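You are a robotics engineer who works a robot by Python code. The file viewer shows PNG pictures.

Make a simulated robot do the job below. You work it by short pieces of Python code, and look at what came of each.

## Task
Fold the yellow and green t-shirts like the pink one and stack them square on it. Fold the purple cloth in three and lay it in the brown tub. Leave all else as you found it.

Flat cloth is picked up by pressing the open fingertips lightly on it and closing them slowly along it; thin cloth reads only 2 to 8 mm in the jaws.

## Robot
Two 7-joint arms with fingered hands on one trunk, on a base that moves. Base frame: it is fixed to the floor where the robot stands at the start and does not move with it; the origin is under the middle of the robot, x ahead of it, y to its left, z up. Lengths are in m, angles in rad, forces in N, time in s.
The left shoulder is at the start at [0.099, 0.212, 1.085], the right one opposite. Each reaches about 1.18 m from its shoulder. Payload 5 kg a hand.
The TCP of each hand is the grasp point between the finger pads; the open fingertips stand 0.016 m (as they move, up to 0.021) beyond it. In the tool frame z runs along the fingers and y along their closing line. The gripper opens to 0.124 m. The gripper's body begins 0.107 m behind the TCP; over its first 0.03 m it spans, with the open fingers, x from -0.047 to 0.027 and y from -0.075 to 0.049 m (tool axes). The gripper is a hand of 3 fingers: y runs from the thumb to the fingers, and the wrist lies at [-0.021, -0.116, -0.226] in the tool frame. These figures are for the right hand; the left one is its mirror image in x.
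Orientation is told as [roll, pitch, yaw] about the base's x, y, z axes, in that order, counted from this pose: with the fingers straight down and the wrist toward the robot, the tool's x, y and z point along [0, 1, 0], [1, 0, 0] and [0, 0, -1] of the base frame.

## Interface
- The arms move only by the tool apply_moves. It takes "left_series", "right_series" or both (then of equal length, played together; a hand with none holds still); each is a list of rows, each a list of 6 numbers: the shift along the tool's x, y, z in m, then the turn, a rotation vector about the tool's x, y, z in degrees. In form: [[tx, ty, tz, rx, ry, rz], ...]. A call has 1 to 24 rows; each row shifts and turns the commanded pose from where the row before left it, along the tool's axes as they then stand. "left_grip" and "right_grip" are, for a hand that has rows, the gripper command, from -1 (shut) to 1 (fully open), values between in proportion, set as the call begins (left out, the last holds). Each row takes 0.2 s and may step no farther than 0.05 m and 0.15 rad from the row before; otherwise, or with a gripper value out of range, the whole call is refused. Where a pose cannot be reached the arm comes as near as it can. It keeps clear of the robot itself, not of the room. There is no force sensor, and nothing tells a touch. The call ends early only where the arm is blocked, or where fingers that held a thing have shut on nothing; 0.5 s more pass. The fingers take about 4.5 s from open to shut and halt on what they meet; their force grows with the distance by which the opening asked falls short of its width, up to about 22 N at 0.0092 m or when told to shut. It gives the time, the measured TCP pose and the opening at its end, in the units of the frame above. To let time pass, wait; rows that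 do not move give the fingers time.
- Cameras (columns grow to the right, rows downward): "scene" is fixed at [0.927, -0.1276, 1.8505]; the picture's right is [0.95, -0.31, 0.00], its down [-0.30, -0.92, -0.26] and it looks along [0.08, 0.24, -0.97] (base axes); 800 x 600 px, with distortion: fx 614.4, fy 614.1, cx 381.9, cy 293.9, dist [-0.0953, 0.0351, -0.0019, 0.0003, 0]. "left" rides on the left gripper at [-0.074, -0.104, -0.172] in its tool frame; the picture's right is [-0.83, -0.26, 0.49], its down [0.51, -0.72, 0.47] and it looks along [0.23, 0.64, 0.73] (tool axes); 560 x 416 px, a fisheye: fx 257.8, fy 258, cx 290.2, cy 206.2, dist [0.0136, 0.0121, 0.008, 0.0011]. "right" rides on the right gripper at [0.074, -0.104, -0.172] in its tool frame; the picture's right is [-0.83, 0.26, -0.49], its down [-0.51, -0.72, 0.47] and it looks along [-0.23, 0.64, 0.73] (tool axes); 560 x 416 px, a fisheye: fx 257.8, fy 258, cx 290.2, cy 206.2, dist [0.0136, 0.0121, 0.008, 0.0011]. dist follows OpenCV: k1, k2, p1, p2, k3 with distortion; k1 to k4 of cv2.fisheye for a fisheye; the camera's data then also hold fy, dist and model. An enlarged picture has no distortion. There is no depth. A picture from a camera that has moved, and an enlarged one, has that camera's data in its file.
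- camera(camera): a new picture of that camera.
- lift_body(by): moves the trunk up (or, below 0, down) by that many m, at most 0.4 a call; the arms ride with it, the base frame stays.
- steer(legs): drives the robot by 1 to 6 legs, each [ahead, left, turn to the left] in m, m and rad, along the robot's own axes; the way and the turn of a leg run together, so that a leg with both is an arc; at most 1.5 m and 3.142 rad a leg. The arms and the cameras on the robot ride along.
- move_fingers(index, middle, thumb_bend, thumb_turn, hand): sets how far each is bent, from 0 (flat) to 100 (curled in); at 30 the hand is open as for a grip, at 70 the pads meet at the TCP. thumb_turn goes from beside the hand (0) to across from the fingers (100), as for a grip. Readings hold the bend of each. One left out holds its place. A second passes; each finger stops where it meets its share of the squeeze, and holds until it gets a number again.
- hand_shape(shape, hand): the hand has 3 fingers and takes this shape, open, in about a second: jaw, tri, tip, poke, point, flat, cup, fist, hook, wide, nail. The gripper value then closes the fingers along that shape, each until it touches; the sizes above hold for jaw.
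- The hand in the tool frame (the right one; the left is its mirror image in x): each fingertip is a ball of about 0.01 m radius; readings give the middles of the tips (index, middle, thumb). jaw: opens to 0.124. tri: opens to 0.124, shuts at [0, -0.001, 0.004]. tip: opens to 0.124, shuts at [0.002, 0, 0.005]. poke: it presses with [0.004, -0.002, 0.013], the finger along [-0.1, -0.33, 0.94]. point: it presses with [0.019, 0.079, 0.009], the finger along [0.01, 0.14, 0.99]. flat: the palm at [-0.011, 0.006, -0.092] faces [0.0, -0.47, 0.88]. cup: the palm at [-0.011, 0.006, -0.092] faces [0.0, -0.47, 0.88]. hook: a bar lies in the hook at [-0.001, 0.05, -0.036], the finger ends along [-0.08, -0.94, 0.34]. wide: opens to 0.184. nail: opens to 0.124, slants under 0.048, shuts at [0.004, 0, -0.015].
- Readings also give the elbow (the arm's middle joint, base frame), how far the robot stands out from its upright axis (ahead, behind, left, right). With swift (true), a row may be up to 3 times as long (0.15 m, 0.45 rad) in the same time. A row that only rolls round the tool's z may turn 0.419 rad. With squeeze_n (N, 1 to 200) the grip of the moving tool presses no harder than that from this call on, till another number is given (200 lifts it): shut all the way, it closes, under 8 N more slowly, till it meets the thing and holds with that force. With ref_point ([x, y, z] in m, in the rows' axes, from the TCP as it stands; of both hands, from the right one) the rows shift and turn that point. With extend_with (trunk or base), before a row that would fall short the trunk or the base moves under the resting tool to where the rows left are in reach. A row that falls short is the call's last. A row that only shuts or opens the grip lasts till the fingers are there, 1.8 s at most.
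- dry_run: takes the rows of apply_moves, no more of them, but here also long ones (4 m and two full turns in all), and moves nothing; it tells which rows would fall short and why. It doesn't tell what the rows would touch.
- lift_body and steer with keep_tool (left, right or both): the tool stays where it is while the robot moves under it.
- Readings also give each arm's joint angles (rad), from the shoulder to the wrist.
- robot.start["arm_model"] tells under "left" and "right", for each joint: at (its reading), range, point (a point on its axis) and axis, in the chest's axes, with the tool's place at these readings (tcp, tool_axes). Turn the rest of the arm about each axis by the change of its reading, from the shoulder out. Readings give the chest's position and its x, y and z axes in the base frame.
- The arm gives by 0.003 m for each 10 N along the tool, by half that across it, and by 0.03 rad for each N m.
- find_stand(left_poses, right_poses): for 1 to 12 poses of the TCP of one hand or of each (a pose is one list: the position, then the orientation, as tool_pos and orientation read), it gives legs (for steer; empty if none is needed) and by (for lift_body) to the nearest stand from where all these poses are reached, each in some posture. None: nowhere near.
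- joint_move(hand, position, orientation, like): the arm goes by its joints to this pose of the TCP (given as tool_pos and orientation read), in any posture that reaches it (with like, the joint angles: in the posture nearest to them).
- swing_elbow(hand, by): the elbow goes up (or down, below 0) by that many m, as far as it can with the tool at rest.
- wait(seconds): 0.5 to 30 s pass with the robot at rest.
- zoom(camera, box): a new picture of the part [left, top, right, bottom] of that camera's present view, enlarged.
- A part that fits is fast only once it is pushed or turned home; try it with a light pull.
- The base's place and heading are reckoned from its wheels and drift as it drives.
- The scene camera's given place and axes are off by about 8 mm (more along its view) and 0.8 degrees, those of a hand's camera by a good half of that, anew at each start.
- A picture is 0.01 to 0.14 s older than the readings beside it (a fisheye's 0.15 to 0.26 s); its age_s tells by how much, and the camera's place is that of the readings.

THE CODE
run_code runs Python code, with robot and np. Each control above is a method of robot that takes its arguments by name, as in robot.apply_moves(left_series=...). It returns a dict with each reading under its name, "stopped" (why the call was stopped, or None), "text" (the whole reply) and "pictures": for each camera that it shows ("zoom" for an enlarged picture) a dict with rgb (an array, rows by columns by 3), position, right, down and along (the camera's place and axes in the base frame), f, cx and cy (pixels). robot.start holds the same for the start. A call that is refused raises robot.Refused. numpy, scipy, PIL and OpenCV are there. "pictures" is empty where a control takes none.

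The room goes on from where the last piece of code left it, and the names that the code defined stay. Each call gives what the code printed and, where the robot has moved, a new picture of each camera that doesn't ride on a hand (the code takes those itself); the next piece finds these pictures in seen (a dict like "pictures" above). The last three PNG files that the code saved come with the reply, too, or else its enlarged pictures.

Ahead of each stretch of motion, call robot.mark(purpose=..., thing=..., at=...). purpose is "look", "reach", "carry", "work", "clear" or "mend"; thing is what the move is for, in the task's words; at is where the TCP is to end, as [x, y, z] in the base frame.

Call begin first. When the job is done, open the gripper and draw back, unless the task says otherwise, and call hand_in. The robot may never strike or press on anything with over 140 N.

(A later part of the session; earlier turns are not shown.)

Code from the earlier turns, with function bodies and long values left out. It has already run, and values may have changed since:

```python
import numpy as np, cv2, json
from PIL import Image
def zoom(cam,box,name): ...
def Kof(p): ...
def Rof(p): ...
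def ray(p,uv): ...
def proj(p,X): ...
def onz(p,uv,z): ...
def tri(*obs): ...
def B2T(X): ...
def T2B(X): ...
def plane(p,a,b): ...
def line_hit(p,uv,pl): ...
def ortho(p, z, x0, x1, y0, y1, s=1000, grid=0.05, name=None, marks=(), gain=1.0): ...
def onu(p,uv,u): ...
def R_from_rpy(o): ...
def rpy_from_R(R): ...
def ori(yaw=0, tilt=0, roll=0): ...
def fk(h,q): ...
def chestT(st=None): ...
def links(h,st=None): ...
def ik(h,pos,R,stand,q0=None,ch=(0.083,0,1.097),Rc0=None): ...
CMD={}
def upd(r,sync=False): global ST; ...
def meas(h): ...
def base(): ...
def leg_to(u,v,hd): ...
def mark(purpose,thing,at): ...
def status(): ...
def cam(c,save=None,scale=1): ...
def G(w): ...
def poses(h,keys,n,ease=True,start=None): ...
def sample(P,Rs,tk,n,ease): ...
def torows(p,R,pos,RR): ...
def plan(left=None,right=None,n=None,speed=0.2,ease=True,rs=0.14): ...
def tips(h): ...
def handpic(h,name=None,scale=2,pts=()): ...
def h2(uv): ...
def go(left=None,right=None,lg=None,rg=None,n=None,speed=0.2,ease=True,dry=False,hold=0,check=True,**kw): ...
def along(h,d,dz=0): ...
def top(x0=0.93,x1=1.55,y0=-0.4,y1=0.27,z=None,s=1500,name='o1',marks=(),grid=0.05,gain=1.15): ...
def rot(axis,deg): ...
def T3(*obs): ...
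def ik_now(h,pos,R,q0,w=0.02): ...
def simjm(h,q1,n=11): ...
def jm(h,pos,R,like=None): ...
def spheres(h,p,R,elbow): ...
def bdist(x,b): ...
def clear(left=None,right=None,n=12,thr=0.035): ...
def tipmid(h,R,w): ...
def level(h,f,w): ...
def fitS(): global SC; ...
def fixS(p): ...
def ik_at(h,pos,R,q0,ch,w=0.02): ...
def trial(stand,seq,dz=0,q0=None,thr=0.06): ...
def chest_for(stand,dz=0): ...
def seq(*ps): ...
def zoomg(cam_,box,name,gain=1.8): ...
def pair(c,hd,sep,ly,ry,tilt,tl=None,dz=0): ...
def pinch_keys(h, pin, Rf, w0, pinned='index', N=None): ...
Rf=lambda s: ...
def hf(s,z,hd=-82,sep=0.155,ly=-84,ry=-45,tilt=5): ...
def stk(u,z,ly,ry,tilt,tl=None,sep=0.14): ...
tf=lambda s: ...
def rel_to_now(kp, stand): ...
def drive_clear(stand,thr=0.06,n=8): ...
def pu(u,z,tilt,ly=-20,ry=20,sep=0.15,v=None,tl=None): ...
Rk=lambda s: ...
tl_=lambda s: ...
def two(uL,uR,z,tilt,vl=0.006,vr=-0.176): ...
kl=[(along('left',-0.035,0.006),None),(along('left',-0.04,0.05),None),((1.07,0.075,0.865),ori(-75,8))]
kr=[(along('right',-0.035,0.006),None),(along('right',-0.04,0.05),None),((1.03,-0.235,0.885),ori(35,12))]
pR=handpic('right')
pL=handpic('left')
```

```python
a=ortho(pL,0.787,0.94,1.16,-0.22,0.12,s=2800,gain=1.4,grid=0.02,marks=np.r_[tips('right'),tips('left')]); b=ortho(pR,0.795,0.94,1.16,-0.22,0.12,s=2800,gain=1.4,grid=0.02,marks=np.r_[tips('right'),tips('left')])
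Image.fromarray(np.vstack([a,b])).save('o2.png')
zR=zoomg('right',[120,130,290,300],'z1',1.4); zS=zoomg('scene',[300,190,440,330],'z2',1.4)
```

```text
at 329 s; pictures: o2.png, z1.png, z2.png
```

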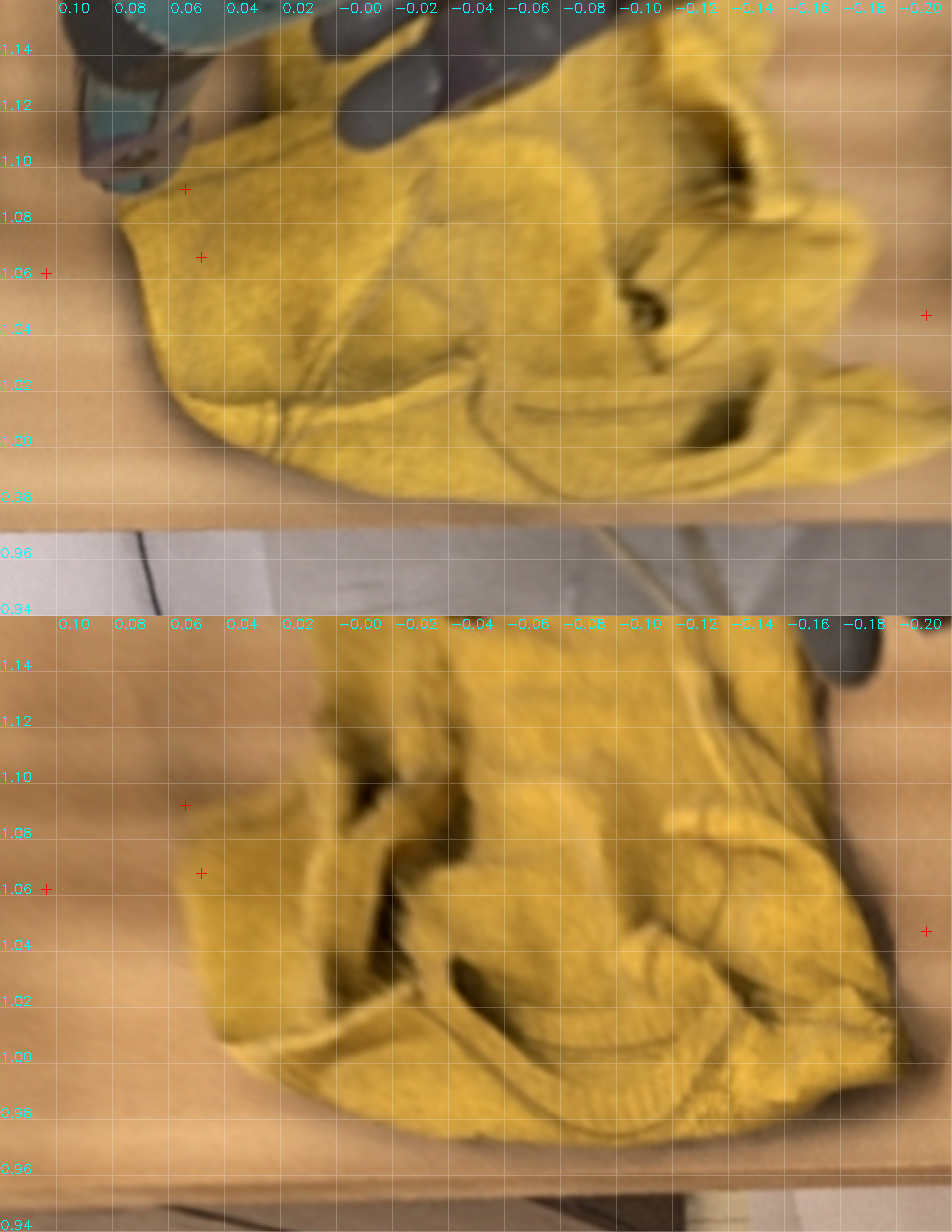

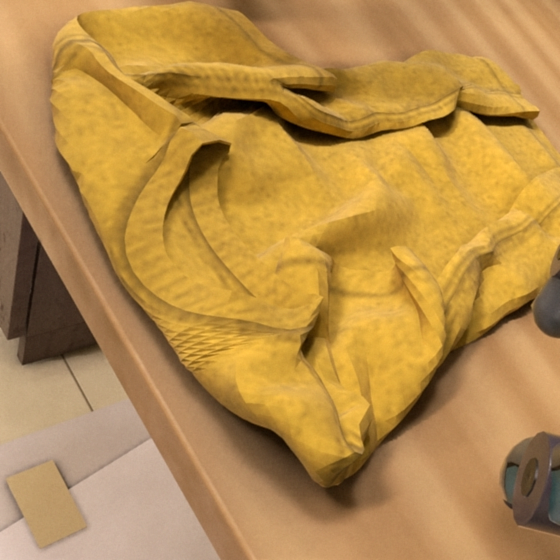

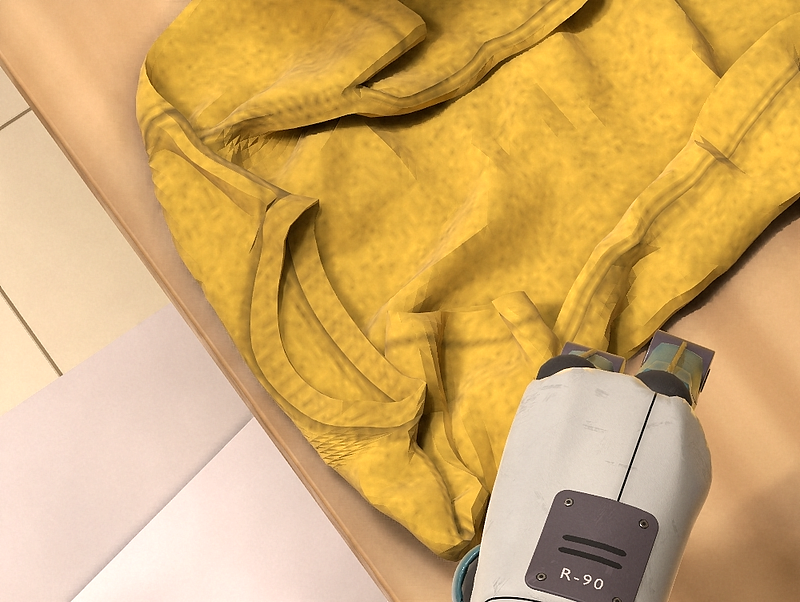

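```python
print(T3((fixS(zS),(424,385)),(zR,(322,297))), T3((fixS(zS),(317,203)),(zR,(229,145))))
Rt=ori(12,-3)
kL=pinch_keys('left',(1.058,0.042,0.7915),lambda s:ori(-78,4-14*max(0,(s-0.35)/0.65)),0.032)
print([ (kL[0][0]+t).round(3) for t in tipmid('left',kL[0][1],0.032)])
kr=[((1.025,-0.15,0.86),Rt),((1.024,-0.136,0.832),Rt),((1.024,-0.134,0.805),Rt)]
kl=[(kL[0][0]+[0,0.004,0.05],ori(-77,6)),(kL[0][0]+[0,0.002,0.025],ori(-78,5)),kL[0]]
clear(kl,kr,thr=0.05)
```

```text
(array([ 1.0243, -0.1438,  0.8136]), [0.0014, 0.0014]) (array([ 1.0338, -0.0524,  0.803 ]), [0.0009, 0.0009])
[array([1.058, 0.042, 0.792]), array([1.056, 0.095, 0.789])]
left end q [ 1.59  0.94 -1.85  1.86  1.58 -0.45 -0.52] elbow [0.85 0.54 1.21]
right end q [ 0.75  0.68 -0.87  2.1   0.38 -1.32  0.72] elbow [ 0.64 -0.51  0.97]
clear N 12 {}
at 329 s; pictures: none, as the robot has not moved
```

```python
kL=pinch_keys('left',(1.060,0.034,0.7912),lambda s:ori(-78,4-14*max(0,(s-0.35)/0.65)),0.032)
pc=np.array([1.019,-0.139,0.8105])
kr=[((1.02,-0.155,0.86),Rt),((1.019,-0.14,0.835),Rt),(pc,Rt)]
kl=[(kL[0][0]+[0,0.004,0.05],ori(-77,6)),(kL[0][0]+[0,0.002,0.025],ori(-78,5)),kL[0]]
mark('mend','yellow t-shirt',pc)
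go(kl,kr,lg=G(0.032),rg=G(0.034),speed=0.15)
print(tips('left').round(4),tips('right').round(4))
go(kL[1:],[(pc+[-0.004,0,0],Rt)],lg=-1,rg=-1,n=6,ease=False,hold=3)
kr=[((0.99,-0.138,0.832),ori(10,8)),((0.96,-0.137,0.825),ori(8,20)),((0.94,-0.137,0.802),ori(6,32))]
clear(None,kr,thr=0.05)
go(right=kr,speed=0.08)
top(0.90,1.40,-0.35,0.25); pR=handpic('right'); pL=handpic('left')
```

```text
[[1.0594 0.036  0.7927]
 [1.0832 0.0407 0.7922]
 [1.0569 0.0894 0.7898]] [[ 1.0425 -0.1242  0.8053]
 [ 1.0472 -0.148   0.8061]
 [ 0.9901 -0.1437  0.8106]]
left end q [ 1.69  0.79 -1.91  1.84  1.36 -0.69 -0.19] elbow [0.91 0.49 1.23]
right end q [ 0.21  0.75 -0.8   2.27 -0.65 -0.88  1.19] elbow [ 0.44 -0.52  0.95]
clear N 12 {}
at 336 s; pictures: scene, o1.png, right.png, left.png
```

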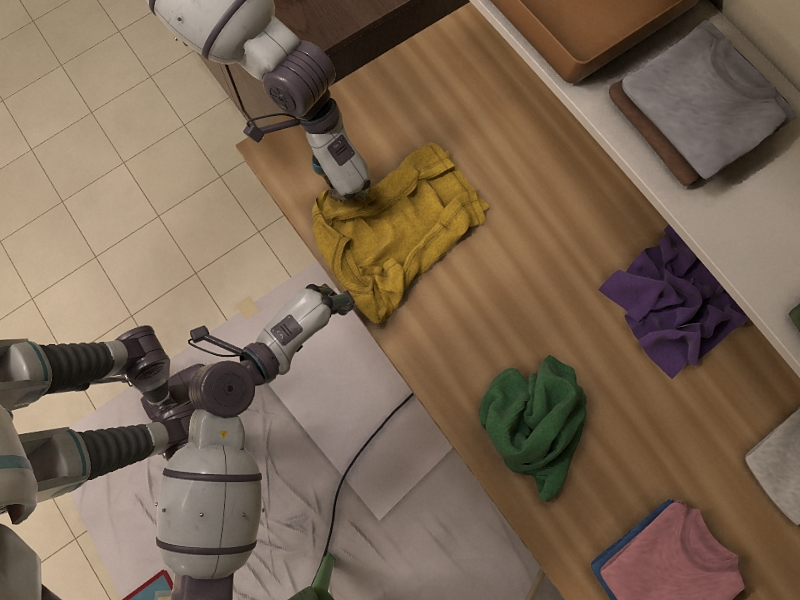

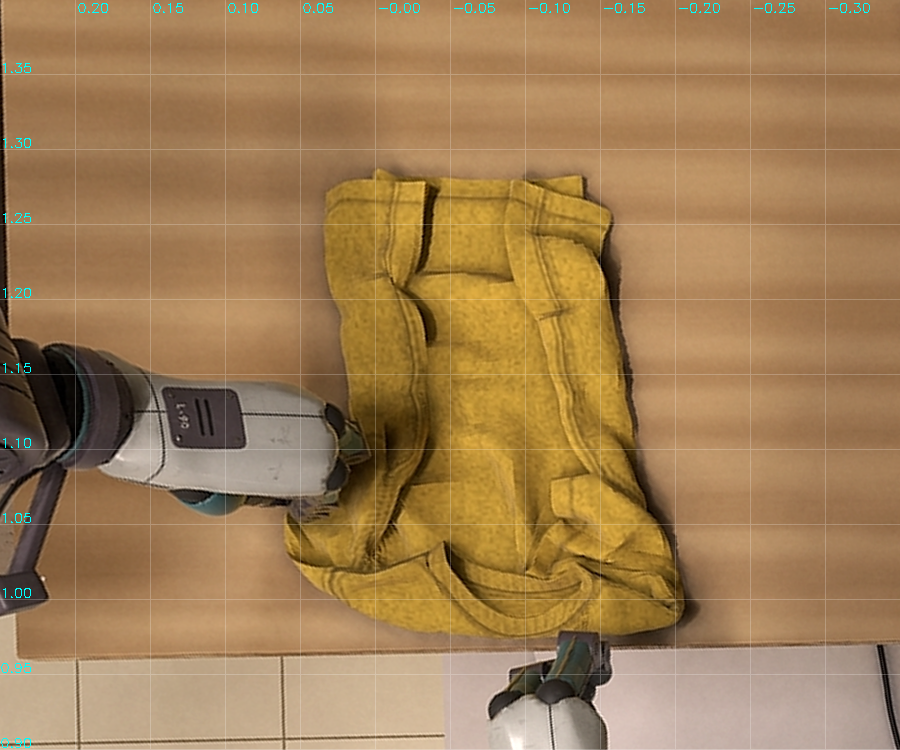

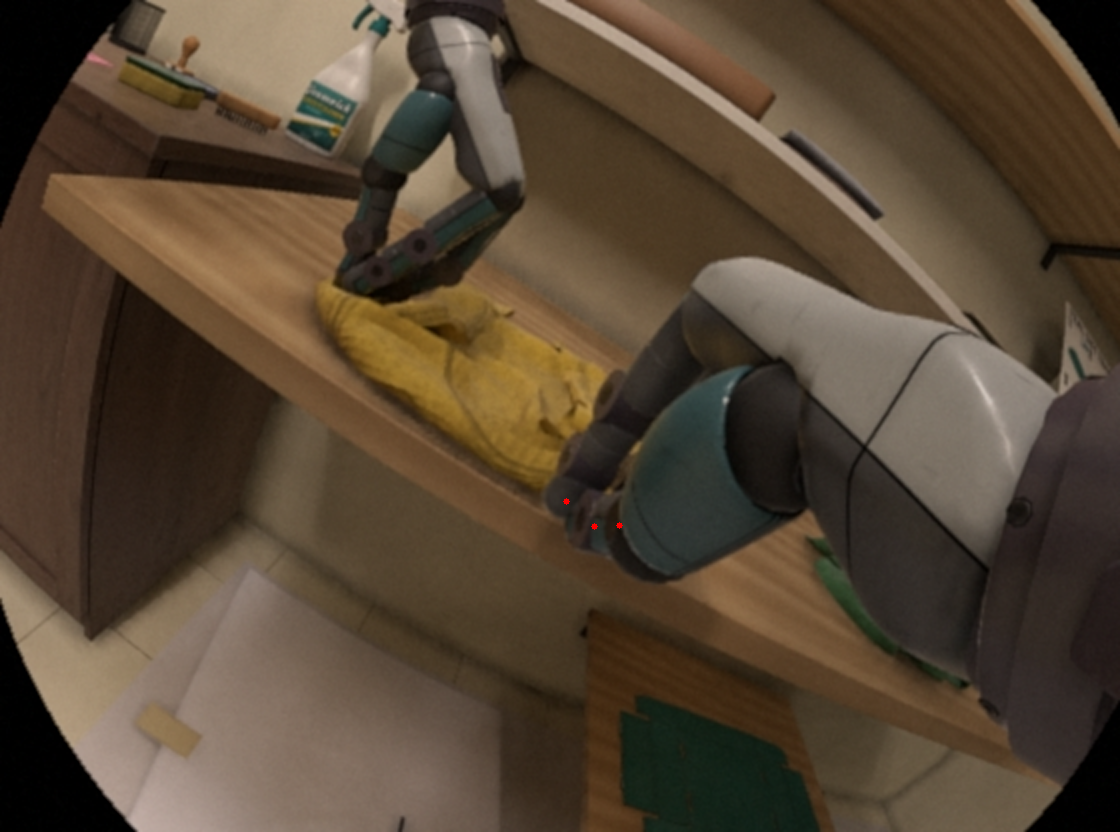

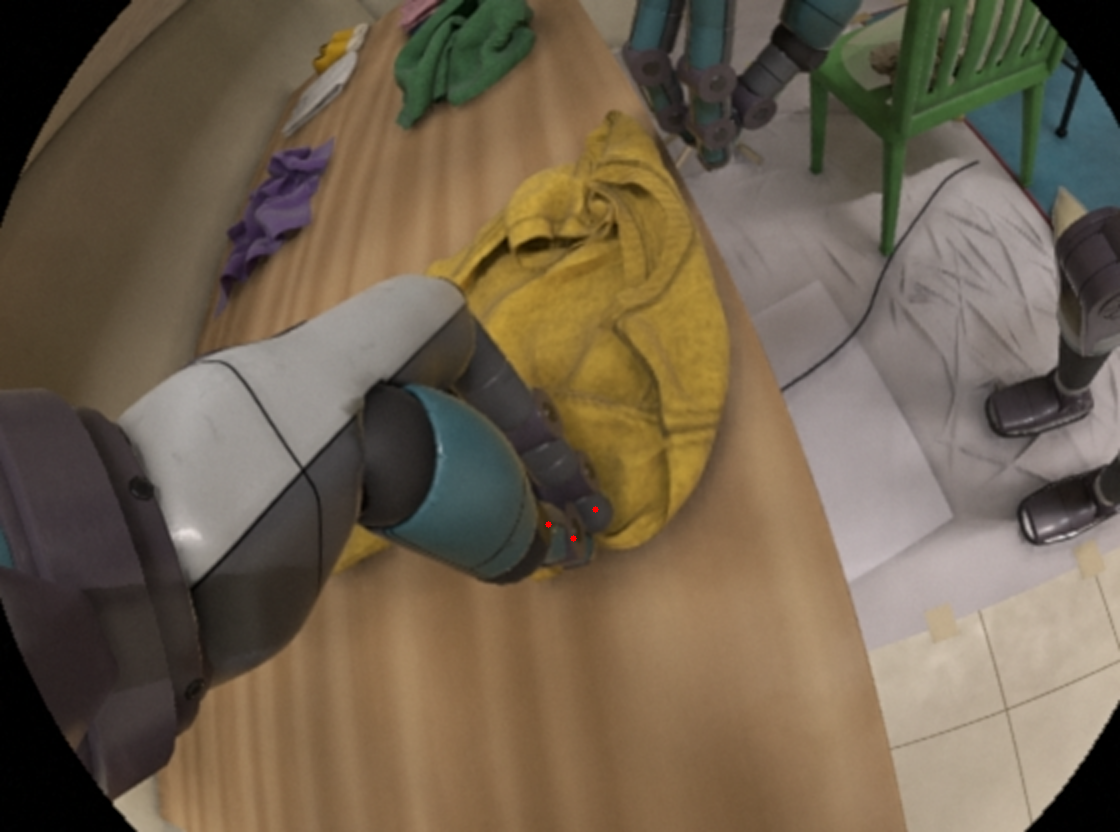

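```python
mark('mend','yellow t-shirt',(1.255,-0.02,0.80))
go([(along('left',-0.012,0.004),None)],[((0.95,-0.15,0.84),ori(12,25))],lg=G(0.028),rg=G(0.034),n=5)
kl=[(CMD['left'][0]+[0.01,0,0.05],ori(-75,0)),((1.25,-0.012,0.845),ori(-66,-3))]
kr=[((1.05,-0.2,0.88),ori(25,12)),((1.22,-0.22,0.88),ori(50,3))]
clear(kl,kr,thr=0.05)
go(kl,kr,lg=G(0.036),speed=0.22)
pR=handpic('right'); pL=handpic('left')
a=ortho(pL,0.79,1.16,1.32,-0.2,0.08,s=3000,gain=1.4,grid=0.02,marks=np.r_[tips('right'),tips('left')]); b=ortho(pR,0.79,1.16,1.32,-0.2,0.08,s=3000,gain=1.4,grid=0.02,marks=np.r_[tips('right'),tips('left')])
Image.fromarray(np.vstack([a,b])).save('o2.png')
```

```text
left end q [ 1.68  0.6  -1.76  1.4   1.63 -0.67 -0.33] elbow [0.95 0.41 1.22]
right end q [ 1.24  0.74 -1.04  1.54  1.34 -0.94 -0.38] elbow [ 0.76 -0.54  1.1 ]
clear N 12 {}
at 341 s; pictures: scene, right.png, left.png, o2.png
```

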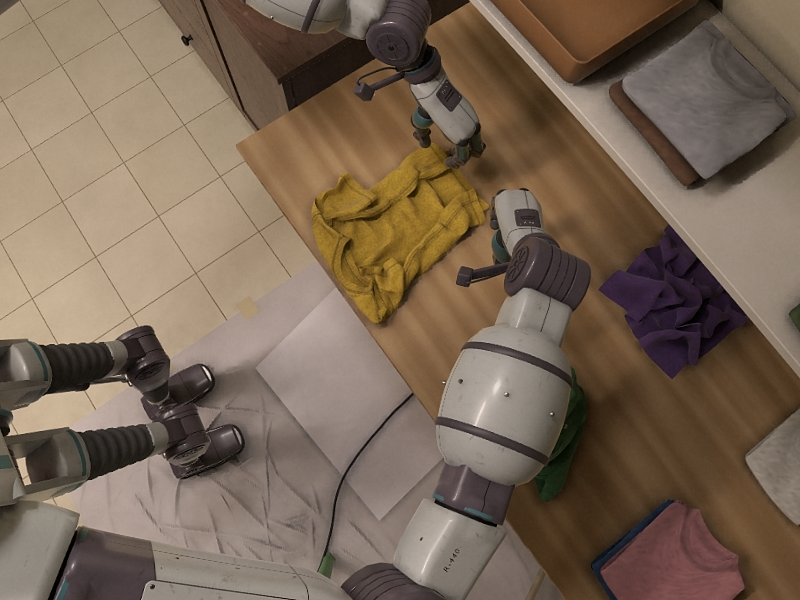

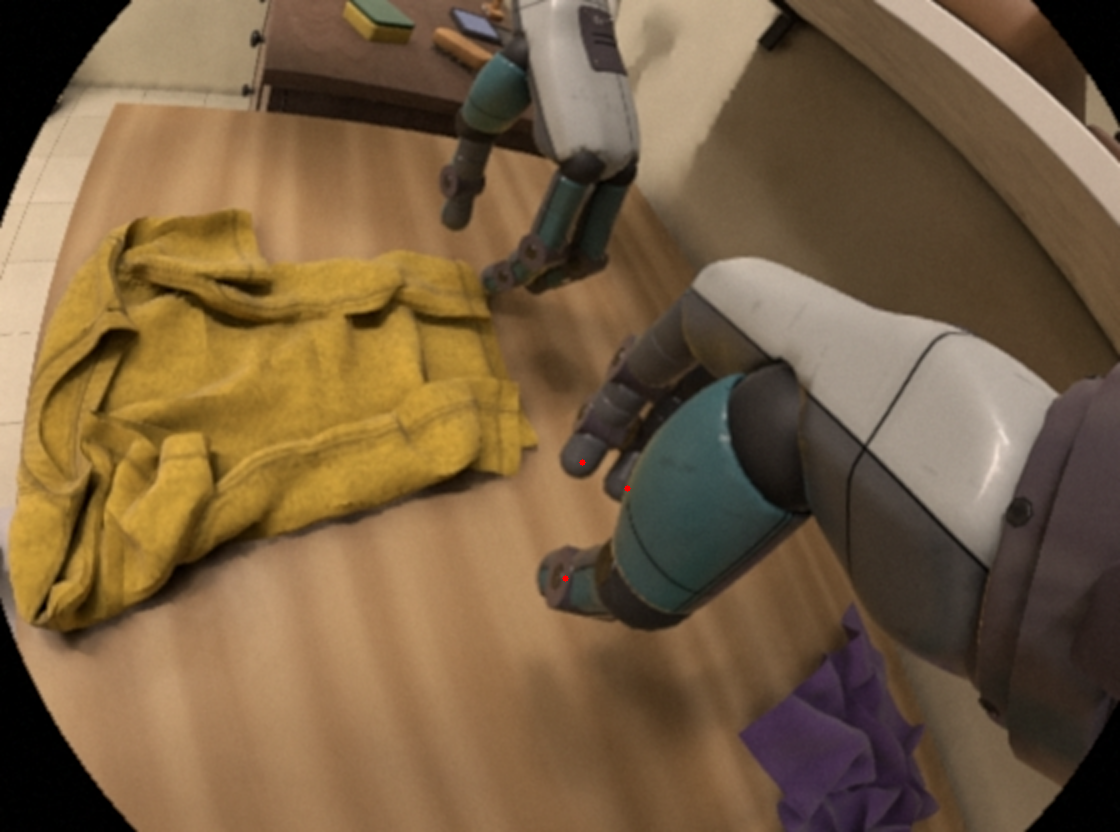

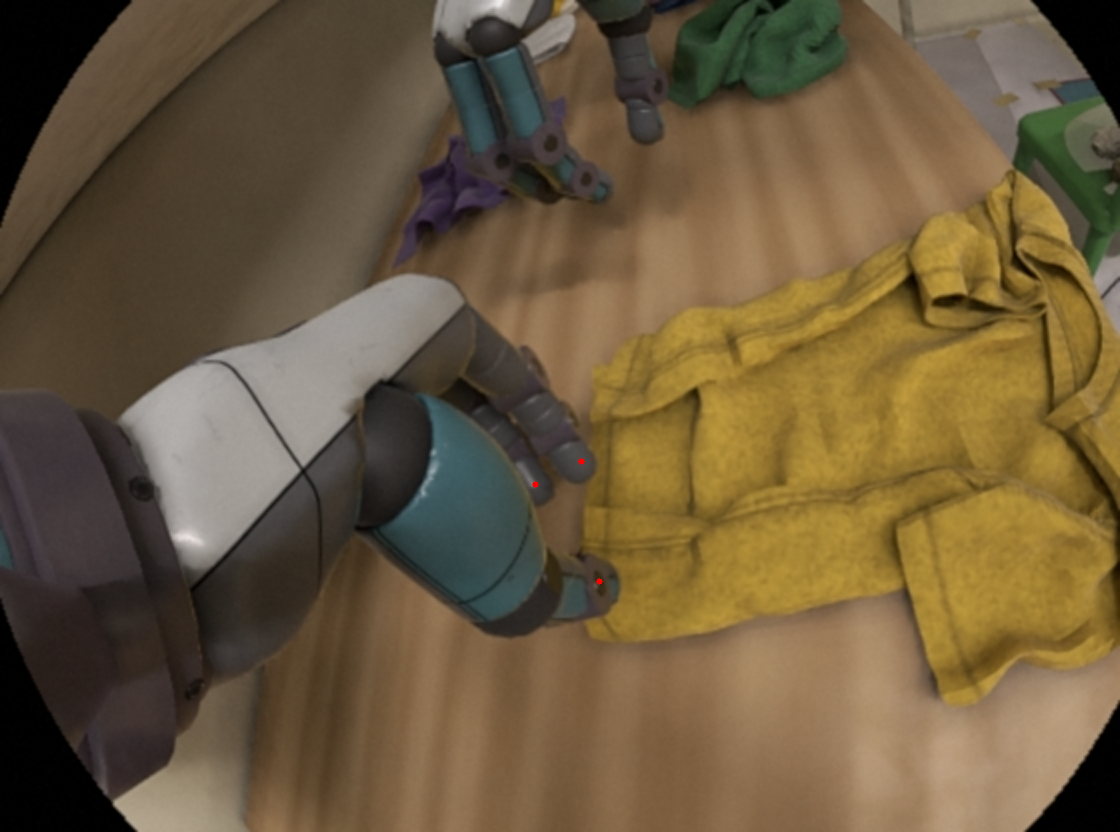

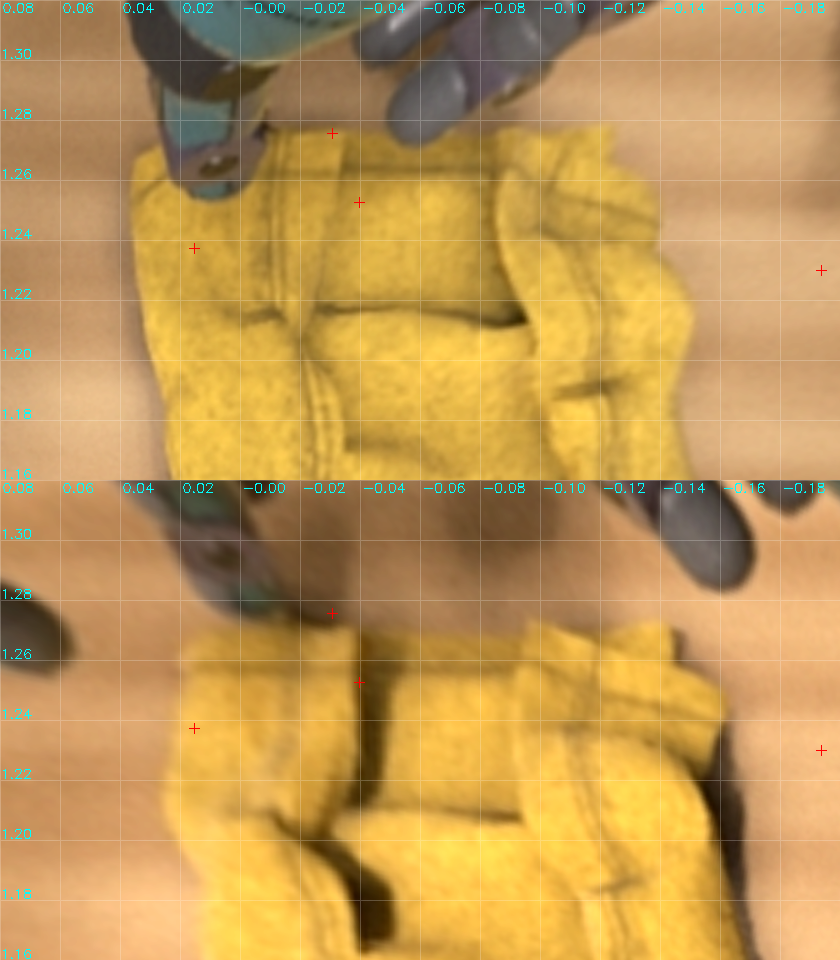

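```python
tf2=lambda s,dz=0.0062,w=0.037: -np.degrees(np.arcsin(dz/(w+0.02-w*s)))
kL=pinch_keys('left',(1.243,0.007,0.7980),lambda s:ori(-73,tf2(s)),0.037,pinned='thumb')
clear([kL[0],kL[-1]],None,thr=0.04)
go([(kL[0][0]+[0,0,0.018],kL[0][1]),kL[0]],None,lg=G(0.037),n=6); print(tips('left').round(4))
go(kL[1:],None,lg=-1,n=7,ease=False,hold=3); print(tips('left').round(4))
kR=pinch_keys('right',(1.238,-0.133,0.7985),lambda s:ori(73,tf2(s)),0.037,pinned='thumb')
kl=[((1.243,0.012,0.83),ori(-70,-5)),((1.24,0.045,0.842),ori(-62,5)),((1.24,0.07,0.83),ori(-55,12))]
kr=[((1.23,-0.19,0.875),ori(58,2)),((1.24,-0.135,0.86),ori(68,-2)),(kR[0][0]+[0,0,0.035],kR[0][1])]
clear(kl,kr,thr=0.04)
go(kl,kr,rg=G(0.037),speed=0.1)
pR=handpic('right'); pL=handpic('left')
b=ortho(pR,0.79,1.16,1.32,-0.2,0.08,s=3000,gain=1.4,grid=0.02,marks=np.r_[tips('right'),tips('left')],name='o2')
```

```text
left end q [ 1.7   0.45 -1.84  1.23  1.66 -0.87 -0.44] elbow [0.98 0.34 1.22]
right end q [ 1.27  0.76 -1.09  1.54  1.36 -0.9  -0.36] elbow [ 0.77 -0.55  1.11]
clear N 12 {('left', 'wrist', 'shelf'): (0.035, 11)}
[[ 1.25   -0.0484  0.7907]
 [ 1.2738 -0.042   0.7915]
 [ 1.2414  0.0078  0.7986]]
[[ 1.2359 -0.0105  0.7918]
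 [ 1.2604 -0.0012  0.7943]
 [ 1.243   0.0065  0.7973]]
left end q [ 1.58  0.84 -1.73  1.57  1.51 -0.33 -0.21] elbow [0.88 0.51 1.2 ]
right end q [ 1.38  0.45 -1.21  1.23  1.45 -1.11 -0.75] elbow [ 0.86 -0.43  1.11]
clear N 12 {('left', 'wrist', 'shelf'): (0.036, 0)}
at 349 s; pictures: scene, right.png, left.png, o2.png
```

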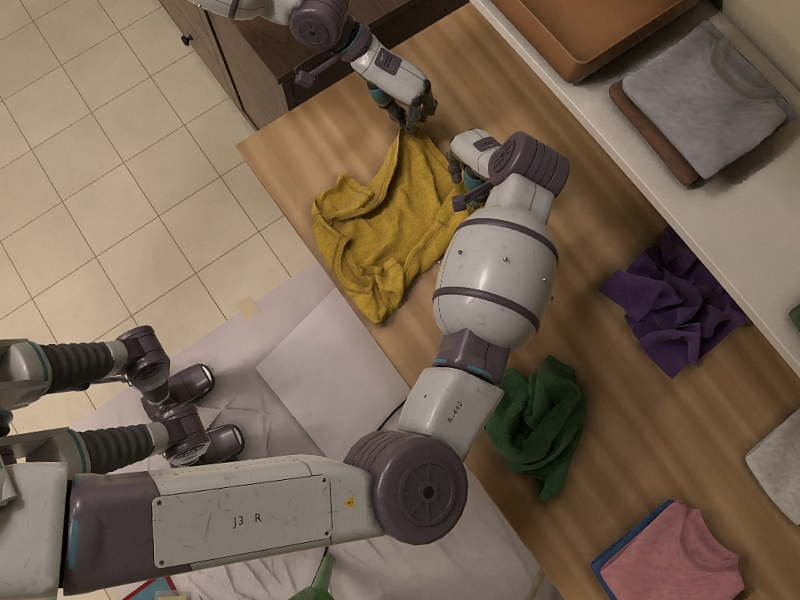

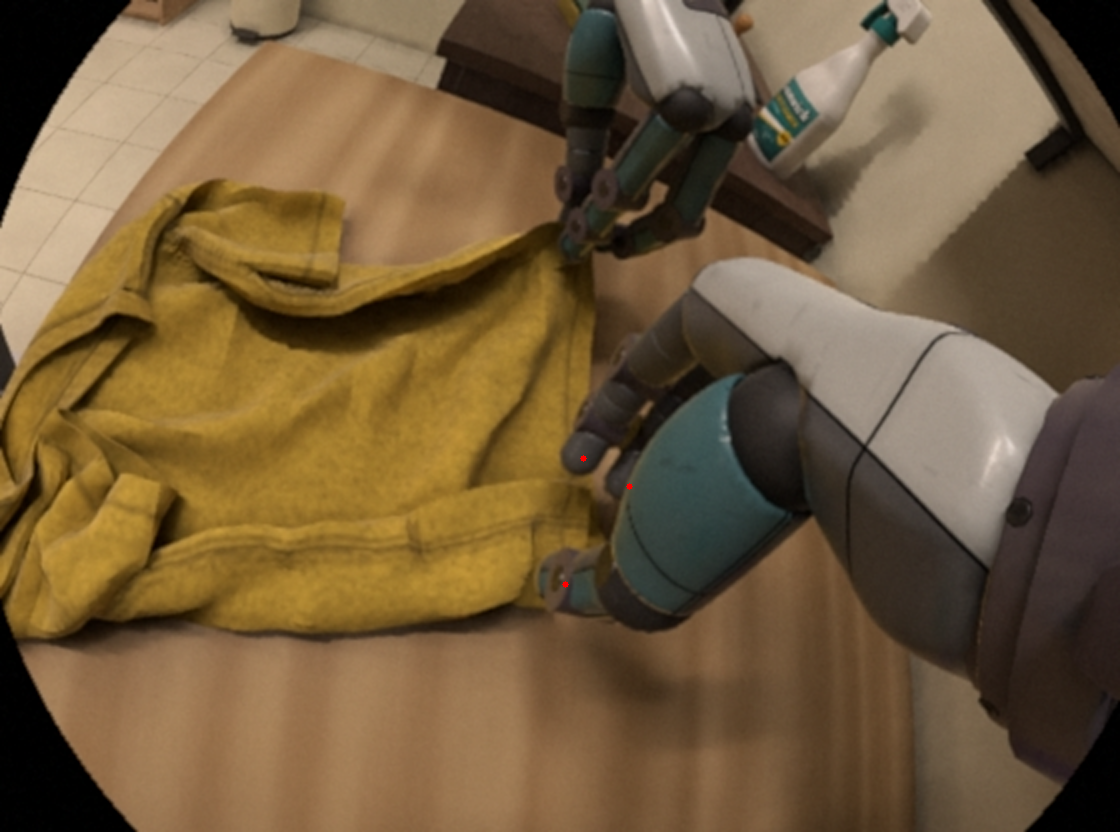

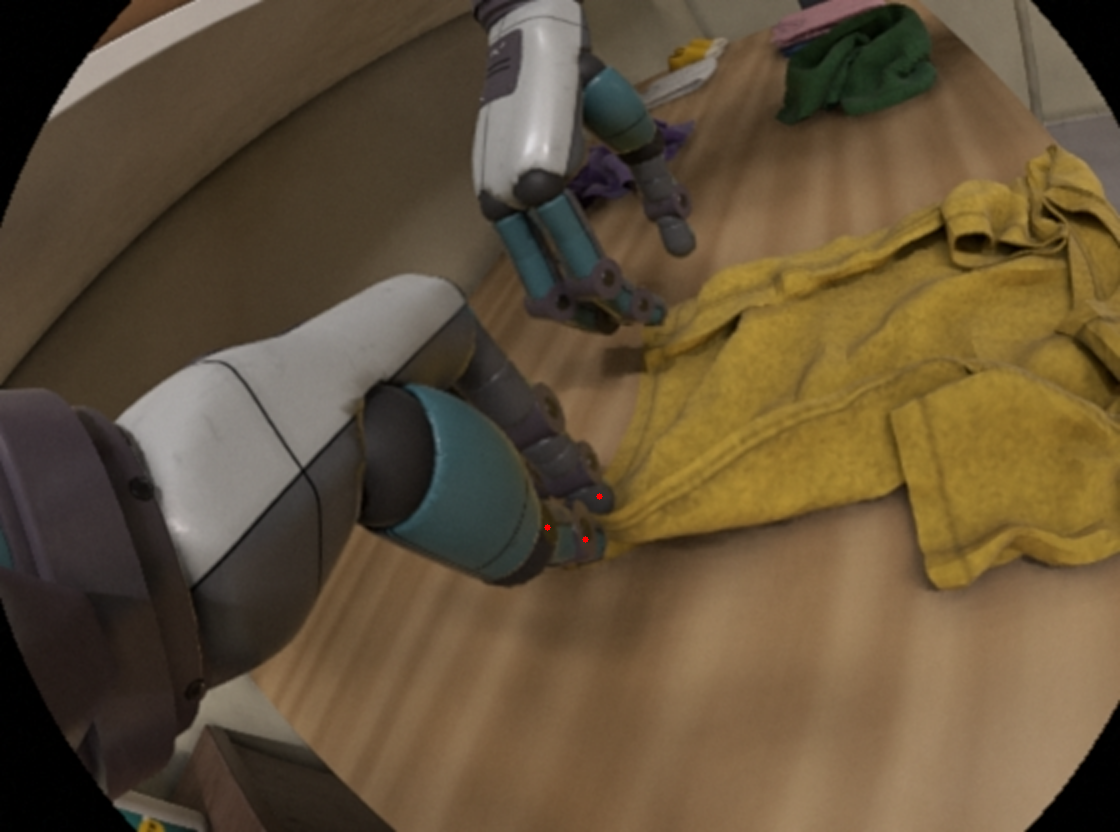

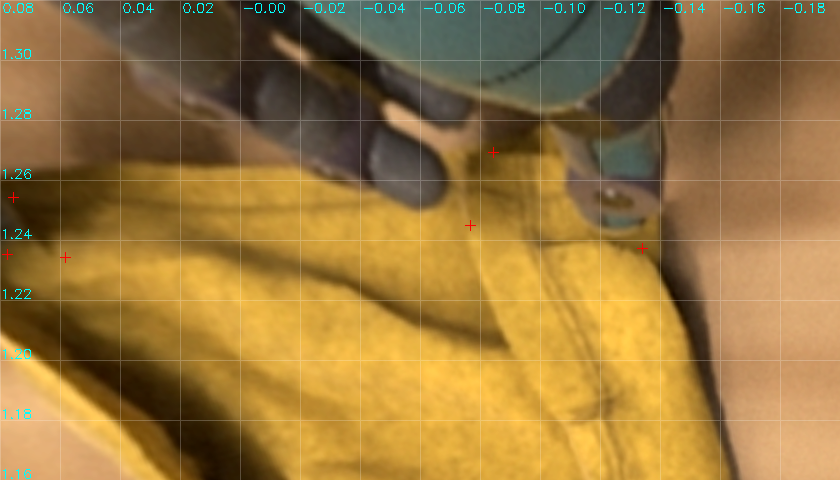

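```python
kR=pinch_keys('right',(1.241,-0.115,0.7985),lambda s:ori(75,tf2(s,0.0065)),0.037,pinned='thumb')
clear(None,[kR[0],kR[-1]],thr=0.04)
go(None,[(kR[0][0]+[0,0,0.018],kR[0][1]),kR[0]],n=5); print(tips('right').round(4))
go(None,kR[1:],rg=-1,n=7,ease=False,hold=3); print(tips('right').round(4))
kl=[((1.238,0.065,0.84),ori(-52,12)),((1.225,0.058,0.875),ori(-42,14)),((1.20,0.055,0.93),ori(-35,15))]
kr=[((1.238,-0.125,0.83),ori(66,-3)),((1.225,-0.17,0.875),ori(48,10)),((1.20,-0.19,0.93),ori(35,15))]
clear(kl,kr,thr=0.04)
go(kl,kr,speed=0.13)
pR=handpic('right'); pL=handpic('left')
```

```text
left end q [ 1.58  0.84 -1.74  1.57  1.5  -0.33 -0.2 ] elbow [0.88 0.51 1.21]
right end q [ 1.43  0.35 -1.32  1.13  1.34 -1.2  -0.7 ] elbow [ 0.89 -0.39  1.12]
clear N 12 {('right', 'wrist', 'shelf'): (0.034, 11)}
[[ 1.2465 -0.0584  0.7929]
 [ 1.2712 -0.0651  0.7923]
 [ 1.2409 -0.116   0.7997]]
[[ 1.2371 -0.0974  0.7922]
 [ 1.2587 -0.1077  0.7937]
 [ 1.2403 -0.1156  0.7984]]
left end q [ 1.4   0.93 -1.38  1.94  0.63 -0.71  0.77] elbow [0.84 0.54 1.17]
right end q [ 1.13  0.83 -0.98  1.81  0.97 -0.76  0.15] elbow [ 0.72 -0.57  1.09]
clear N 12 {('right', 'wrist', 'shelf'): (0.038, 0)}
at 357 s; pictures: scene, right.png, left.png
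```

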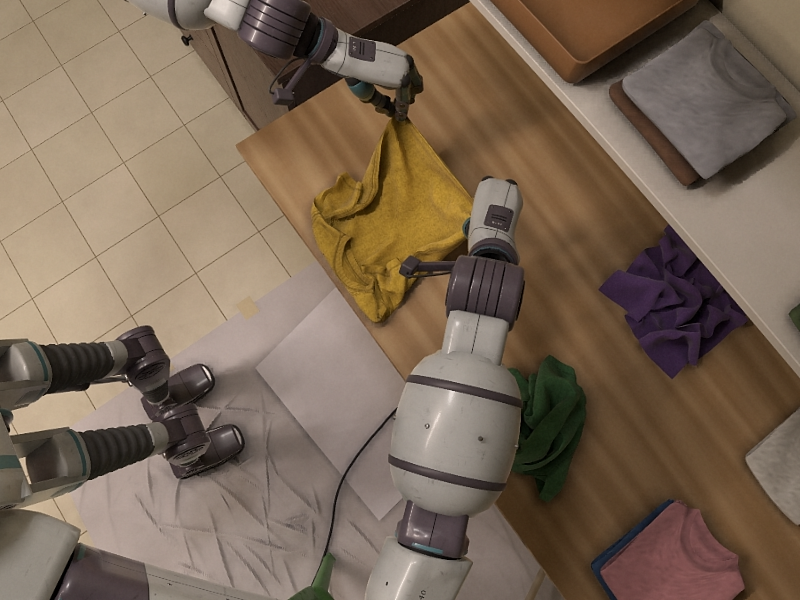

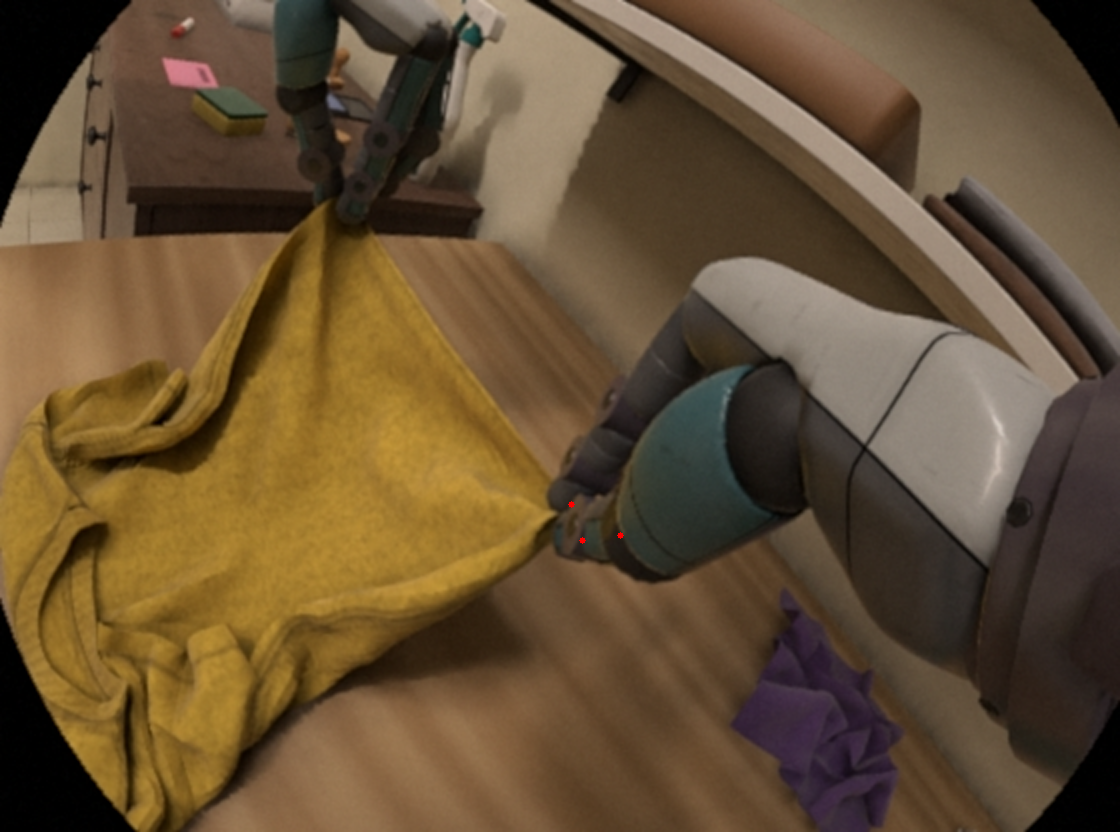

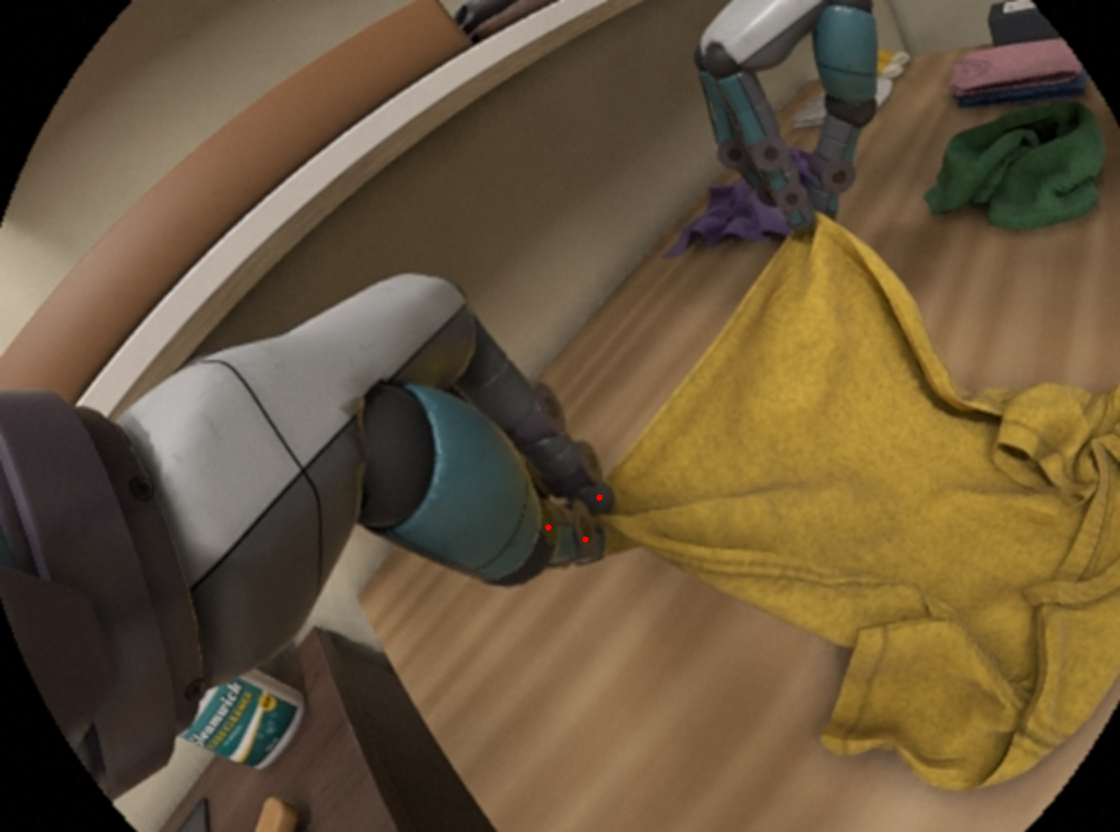

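```python
V0=-0.068
kl,kr=seq(pu(1.13,1.06,22,-32,32,0.243),pu(1.06,1.18,30,-30,30,0.243),pu(1.05,1.235,32,-30,30,0.243))
clear(kl,kr,thr=0.05)
go(kl,kr,speed=0.2,hold=2); status()
pR=handpic('right'); pL=handpic('left')
```

```text
left end q [ 1.6   1.14 -1.08  2.49  0.72 -1.07  1.04] elbow [0.79 0.6  1.27]
right end q [ 1.22  1.14 -0.68  2.4   0.94 -0.9   0.64] elbow [ 0.64 -0.66  1.2 ]
clear N 12 {('left', 'ik', ''): (-0.102, 11)}
N 9 ['left hand would fall short: row 8 (row 8: joint 4 at its end (1 is at the shoulder); short by 0.012 m and 0.017 rad; the last pose is in reach with the trunk moved by 0.05 m; with extend_with the robot looks for a place from which the rows are in reach)']
Traceback (most recent call last):
  File "code160", line 4, in <module>
    go(kl,kr,speed=0.2,hold=2); status()
    ~~^^^^^^^^^^^^^^^^^^^^^^^^
  File "code18", line 11, in go
    raise RuntimeError('not in reach; nothing moved')
RuntimeError: not in reach; nothing moved
at 359 s; pictures: scene
```

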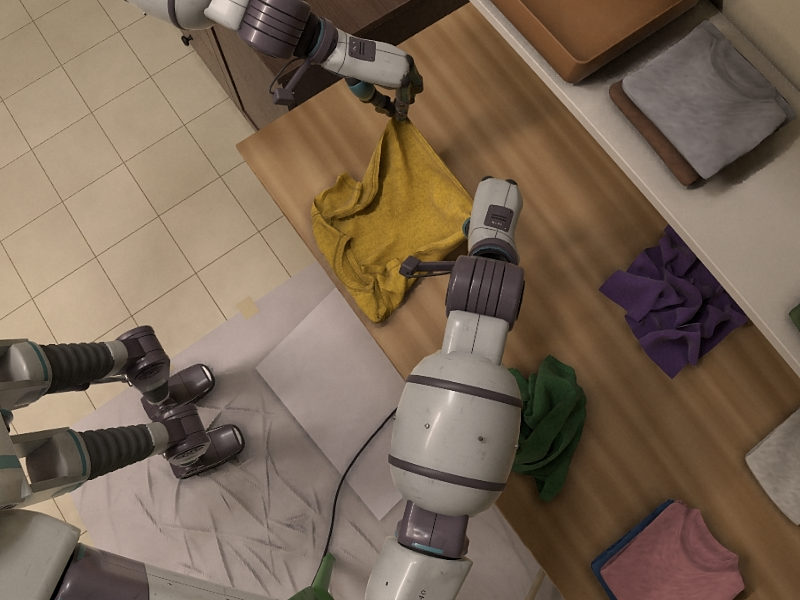

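```python
upd(robot.steer(legs=[leg_to(0.385,-0.02,-4)]),True); status()
kl,kr=seq(pu(1.07,1.07,20,-32,32,0.243),pu(1.02,1.18,24,-32,32,0.243),pu(1.015,1.23,24,-32,32,0.243))
clear(kl,kr,thr=0.05)
go(kl,kr,speed=0.2,hold=2); status()
pR=handpic('right'); pL=handpic('left')
```

```text
t 361.1 base [ 0.388 -0.015 -3.667] chest [ 0.4156 -0.0208  1.3252]
left tcp [1.1236 0.0577 0.9293] err [0. 0. 0.] rot err [0. 0. 0.] w 0.0 elbow [0.75 0.53 1.18] q [ 1.43  0.94 -1.42  1.94  0.62 -0.7   0.8 ] bend [68.0, 71.0, 70.0, 100.0]
right tcp [ 1.1297 -0.1884  0.93  ] err [0. 0. 0.] rot err [0. 0. 0.] w 0.0 elbow [ 0.66 -0.59  1.1 ] q [ 1.15  0.84 -1.01  1.82  0.97 -0.75  0.17] bend [69.0, 71.0, 70.0, 100.0]
left end q [ 1.74  1.11 -1.19  2.36  0.9  -1.03  0.91] elbow [0.72 0.59 1.29]
right end q [ 1.36  1.03 -0.75  2.28  1.07 -1.06  0.54] elbow [ 0.63 -0.65  1.2 ]
clear N 12 {}
t 364.9 base [ 0.388 -0.015 -3.667] chest [ 0.4137 -0.0209  1.3252]
left tcp [1.0133 0.0531 1.2309] err [-0.0017 -0.0004  0.0009] rot err [ 0.    -0.003  0.002] w 0.0 elbow [0.72 0.58 1.29] q [ 1.74  1.11 -1.2   2.37  0.9  -1.03  0.91] bend [68.0, 71.0, 70.0, 100.0]
right tcp [ 1.0144 -0.1904  1.2311] err [-0.0006 -0.0009  0.0011] rot err [ 0.003 -0.    -0.003] w 0.0 elbow [ 0.63 -0.65  1.2 ] q [ 1.35  1.03 -0.75  2.28  1.07 -1.06  0.54] bend [69.0, 71.0, 70.0, 100.0]
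at 366 s; pictures: scene, right.png, left.png
```

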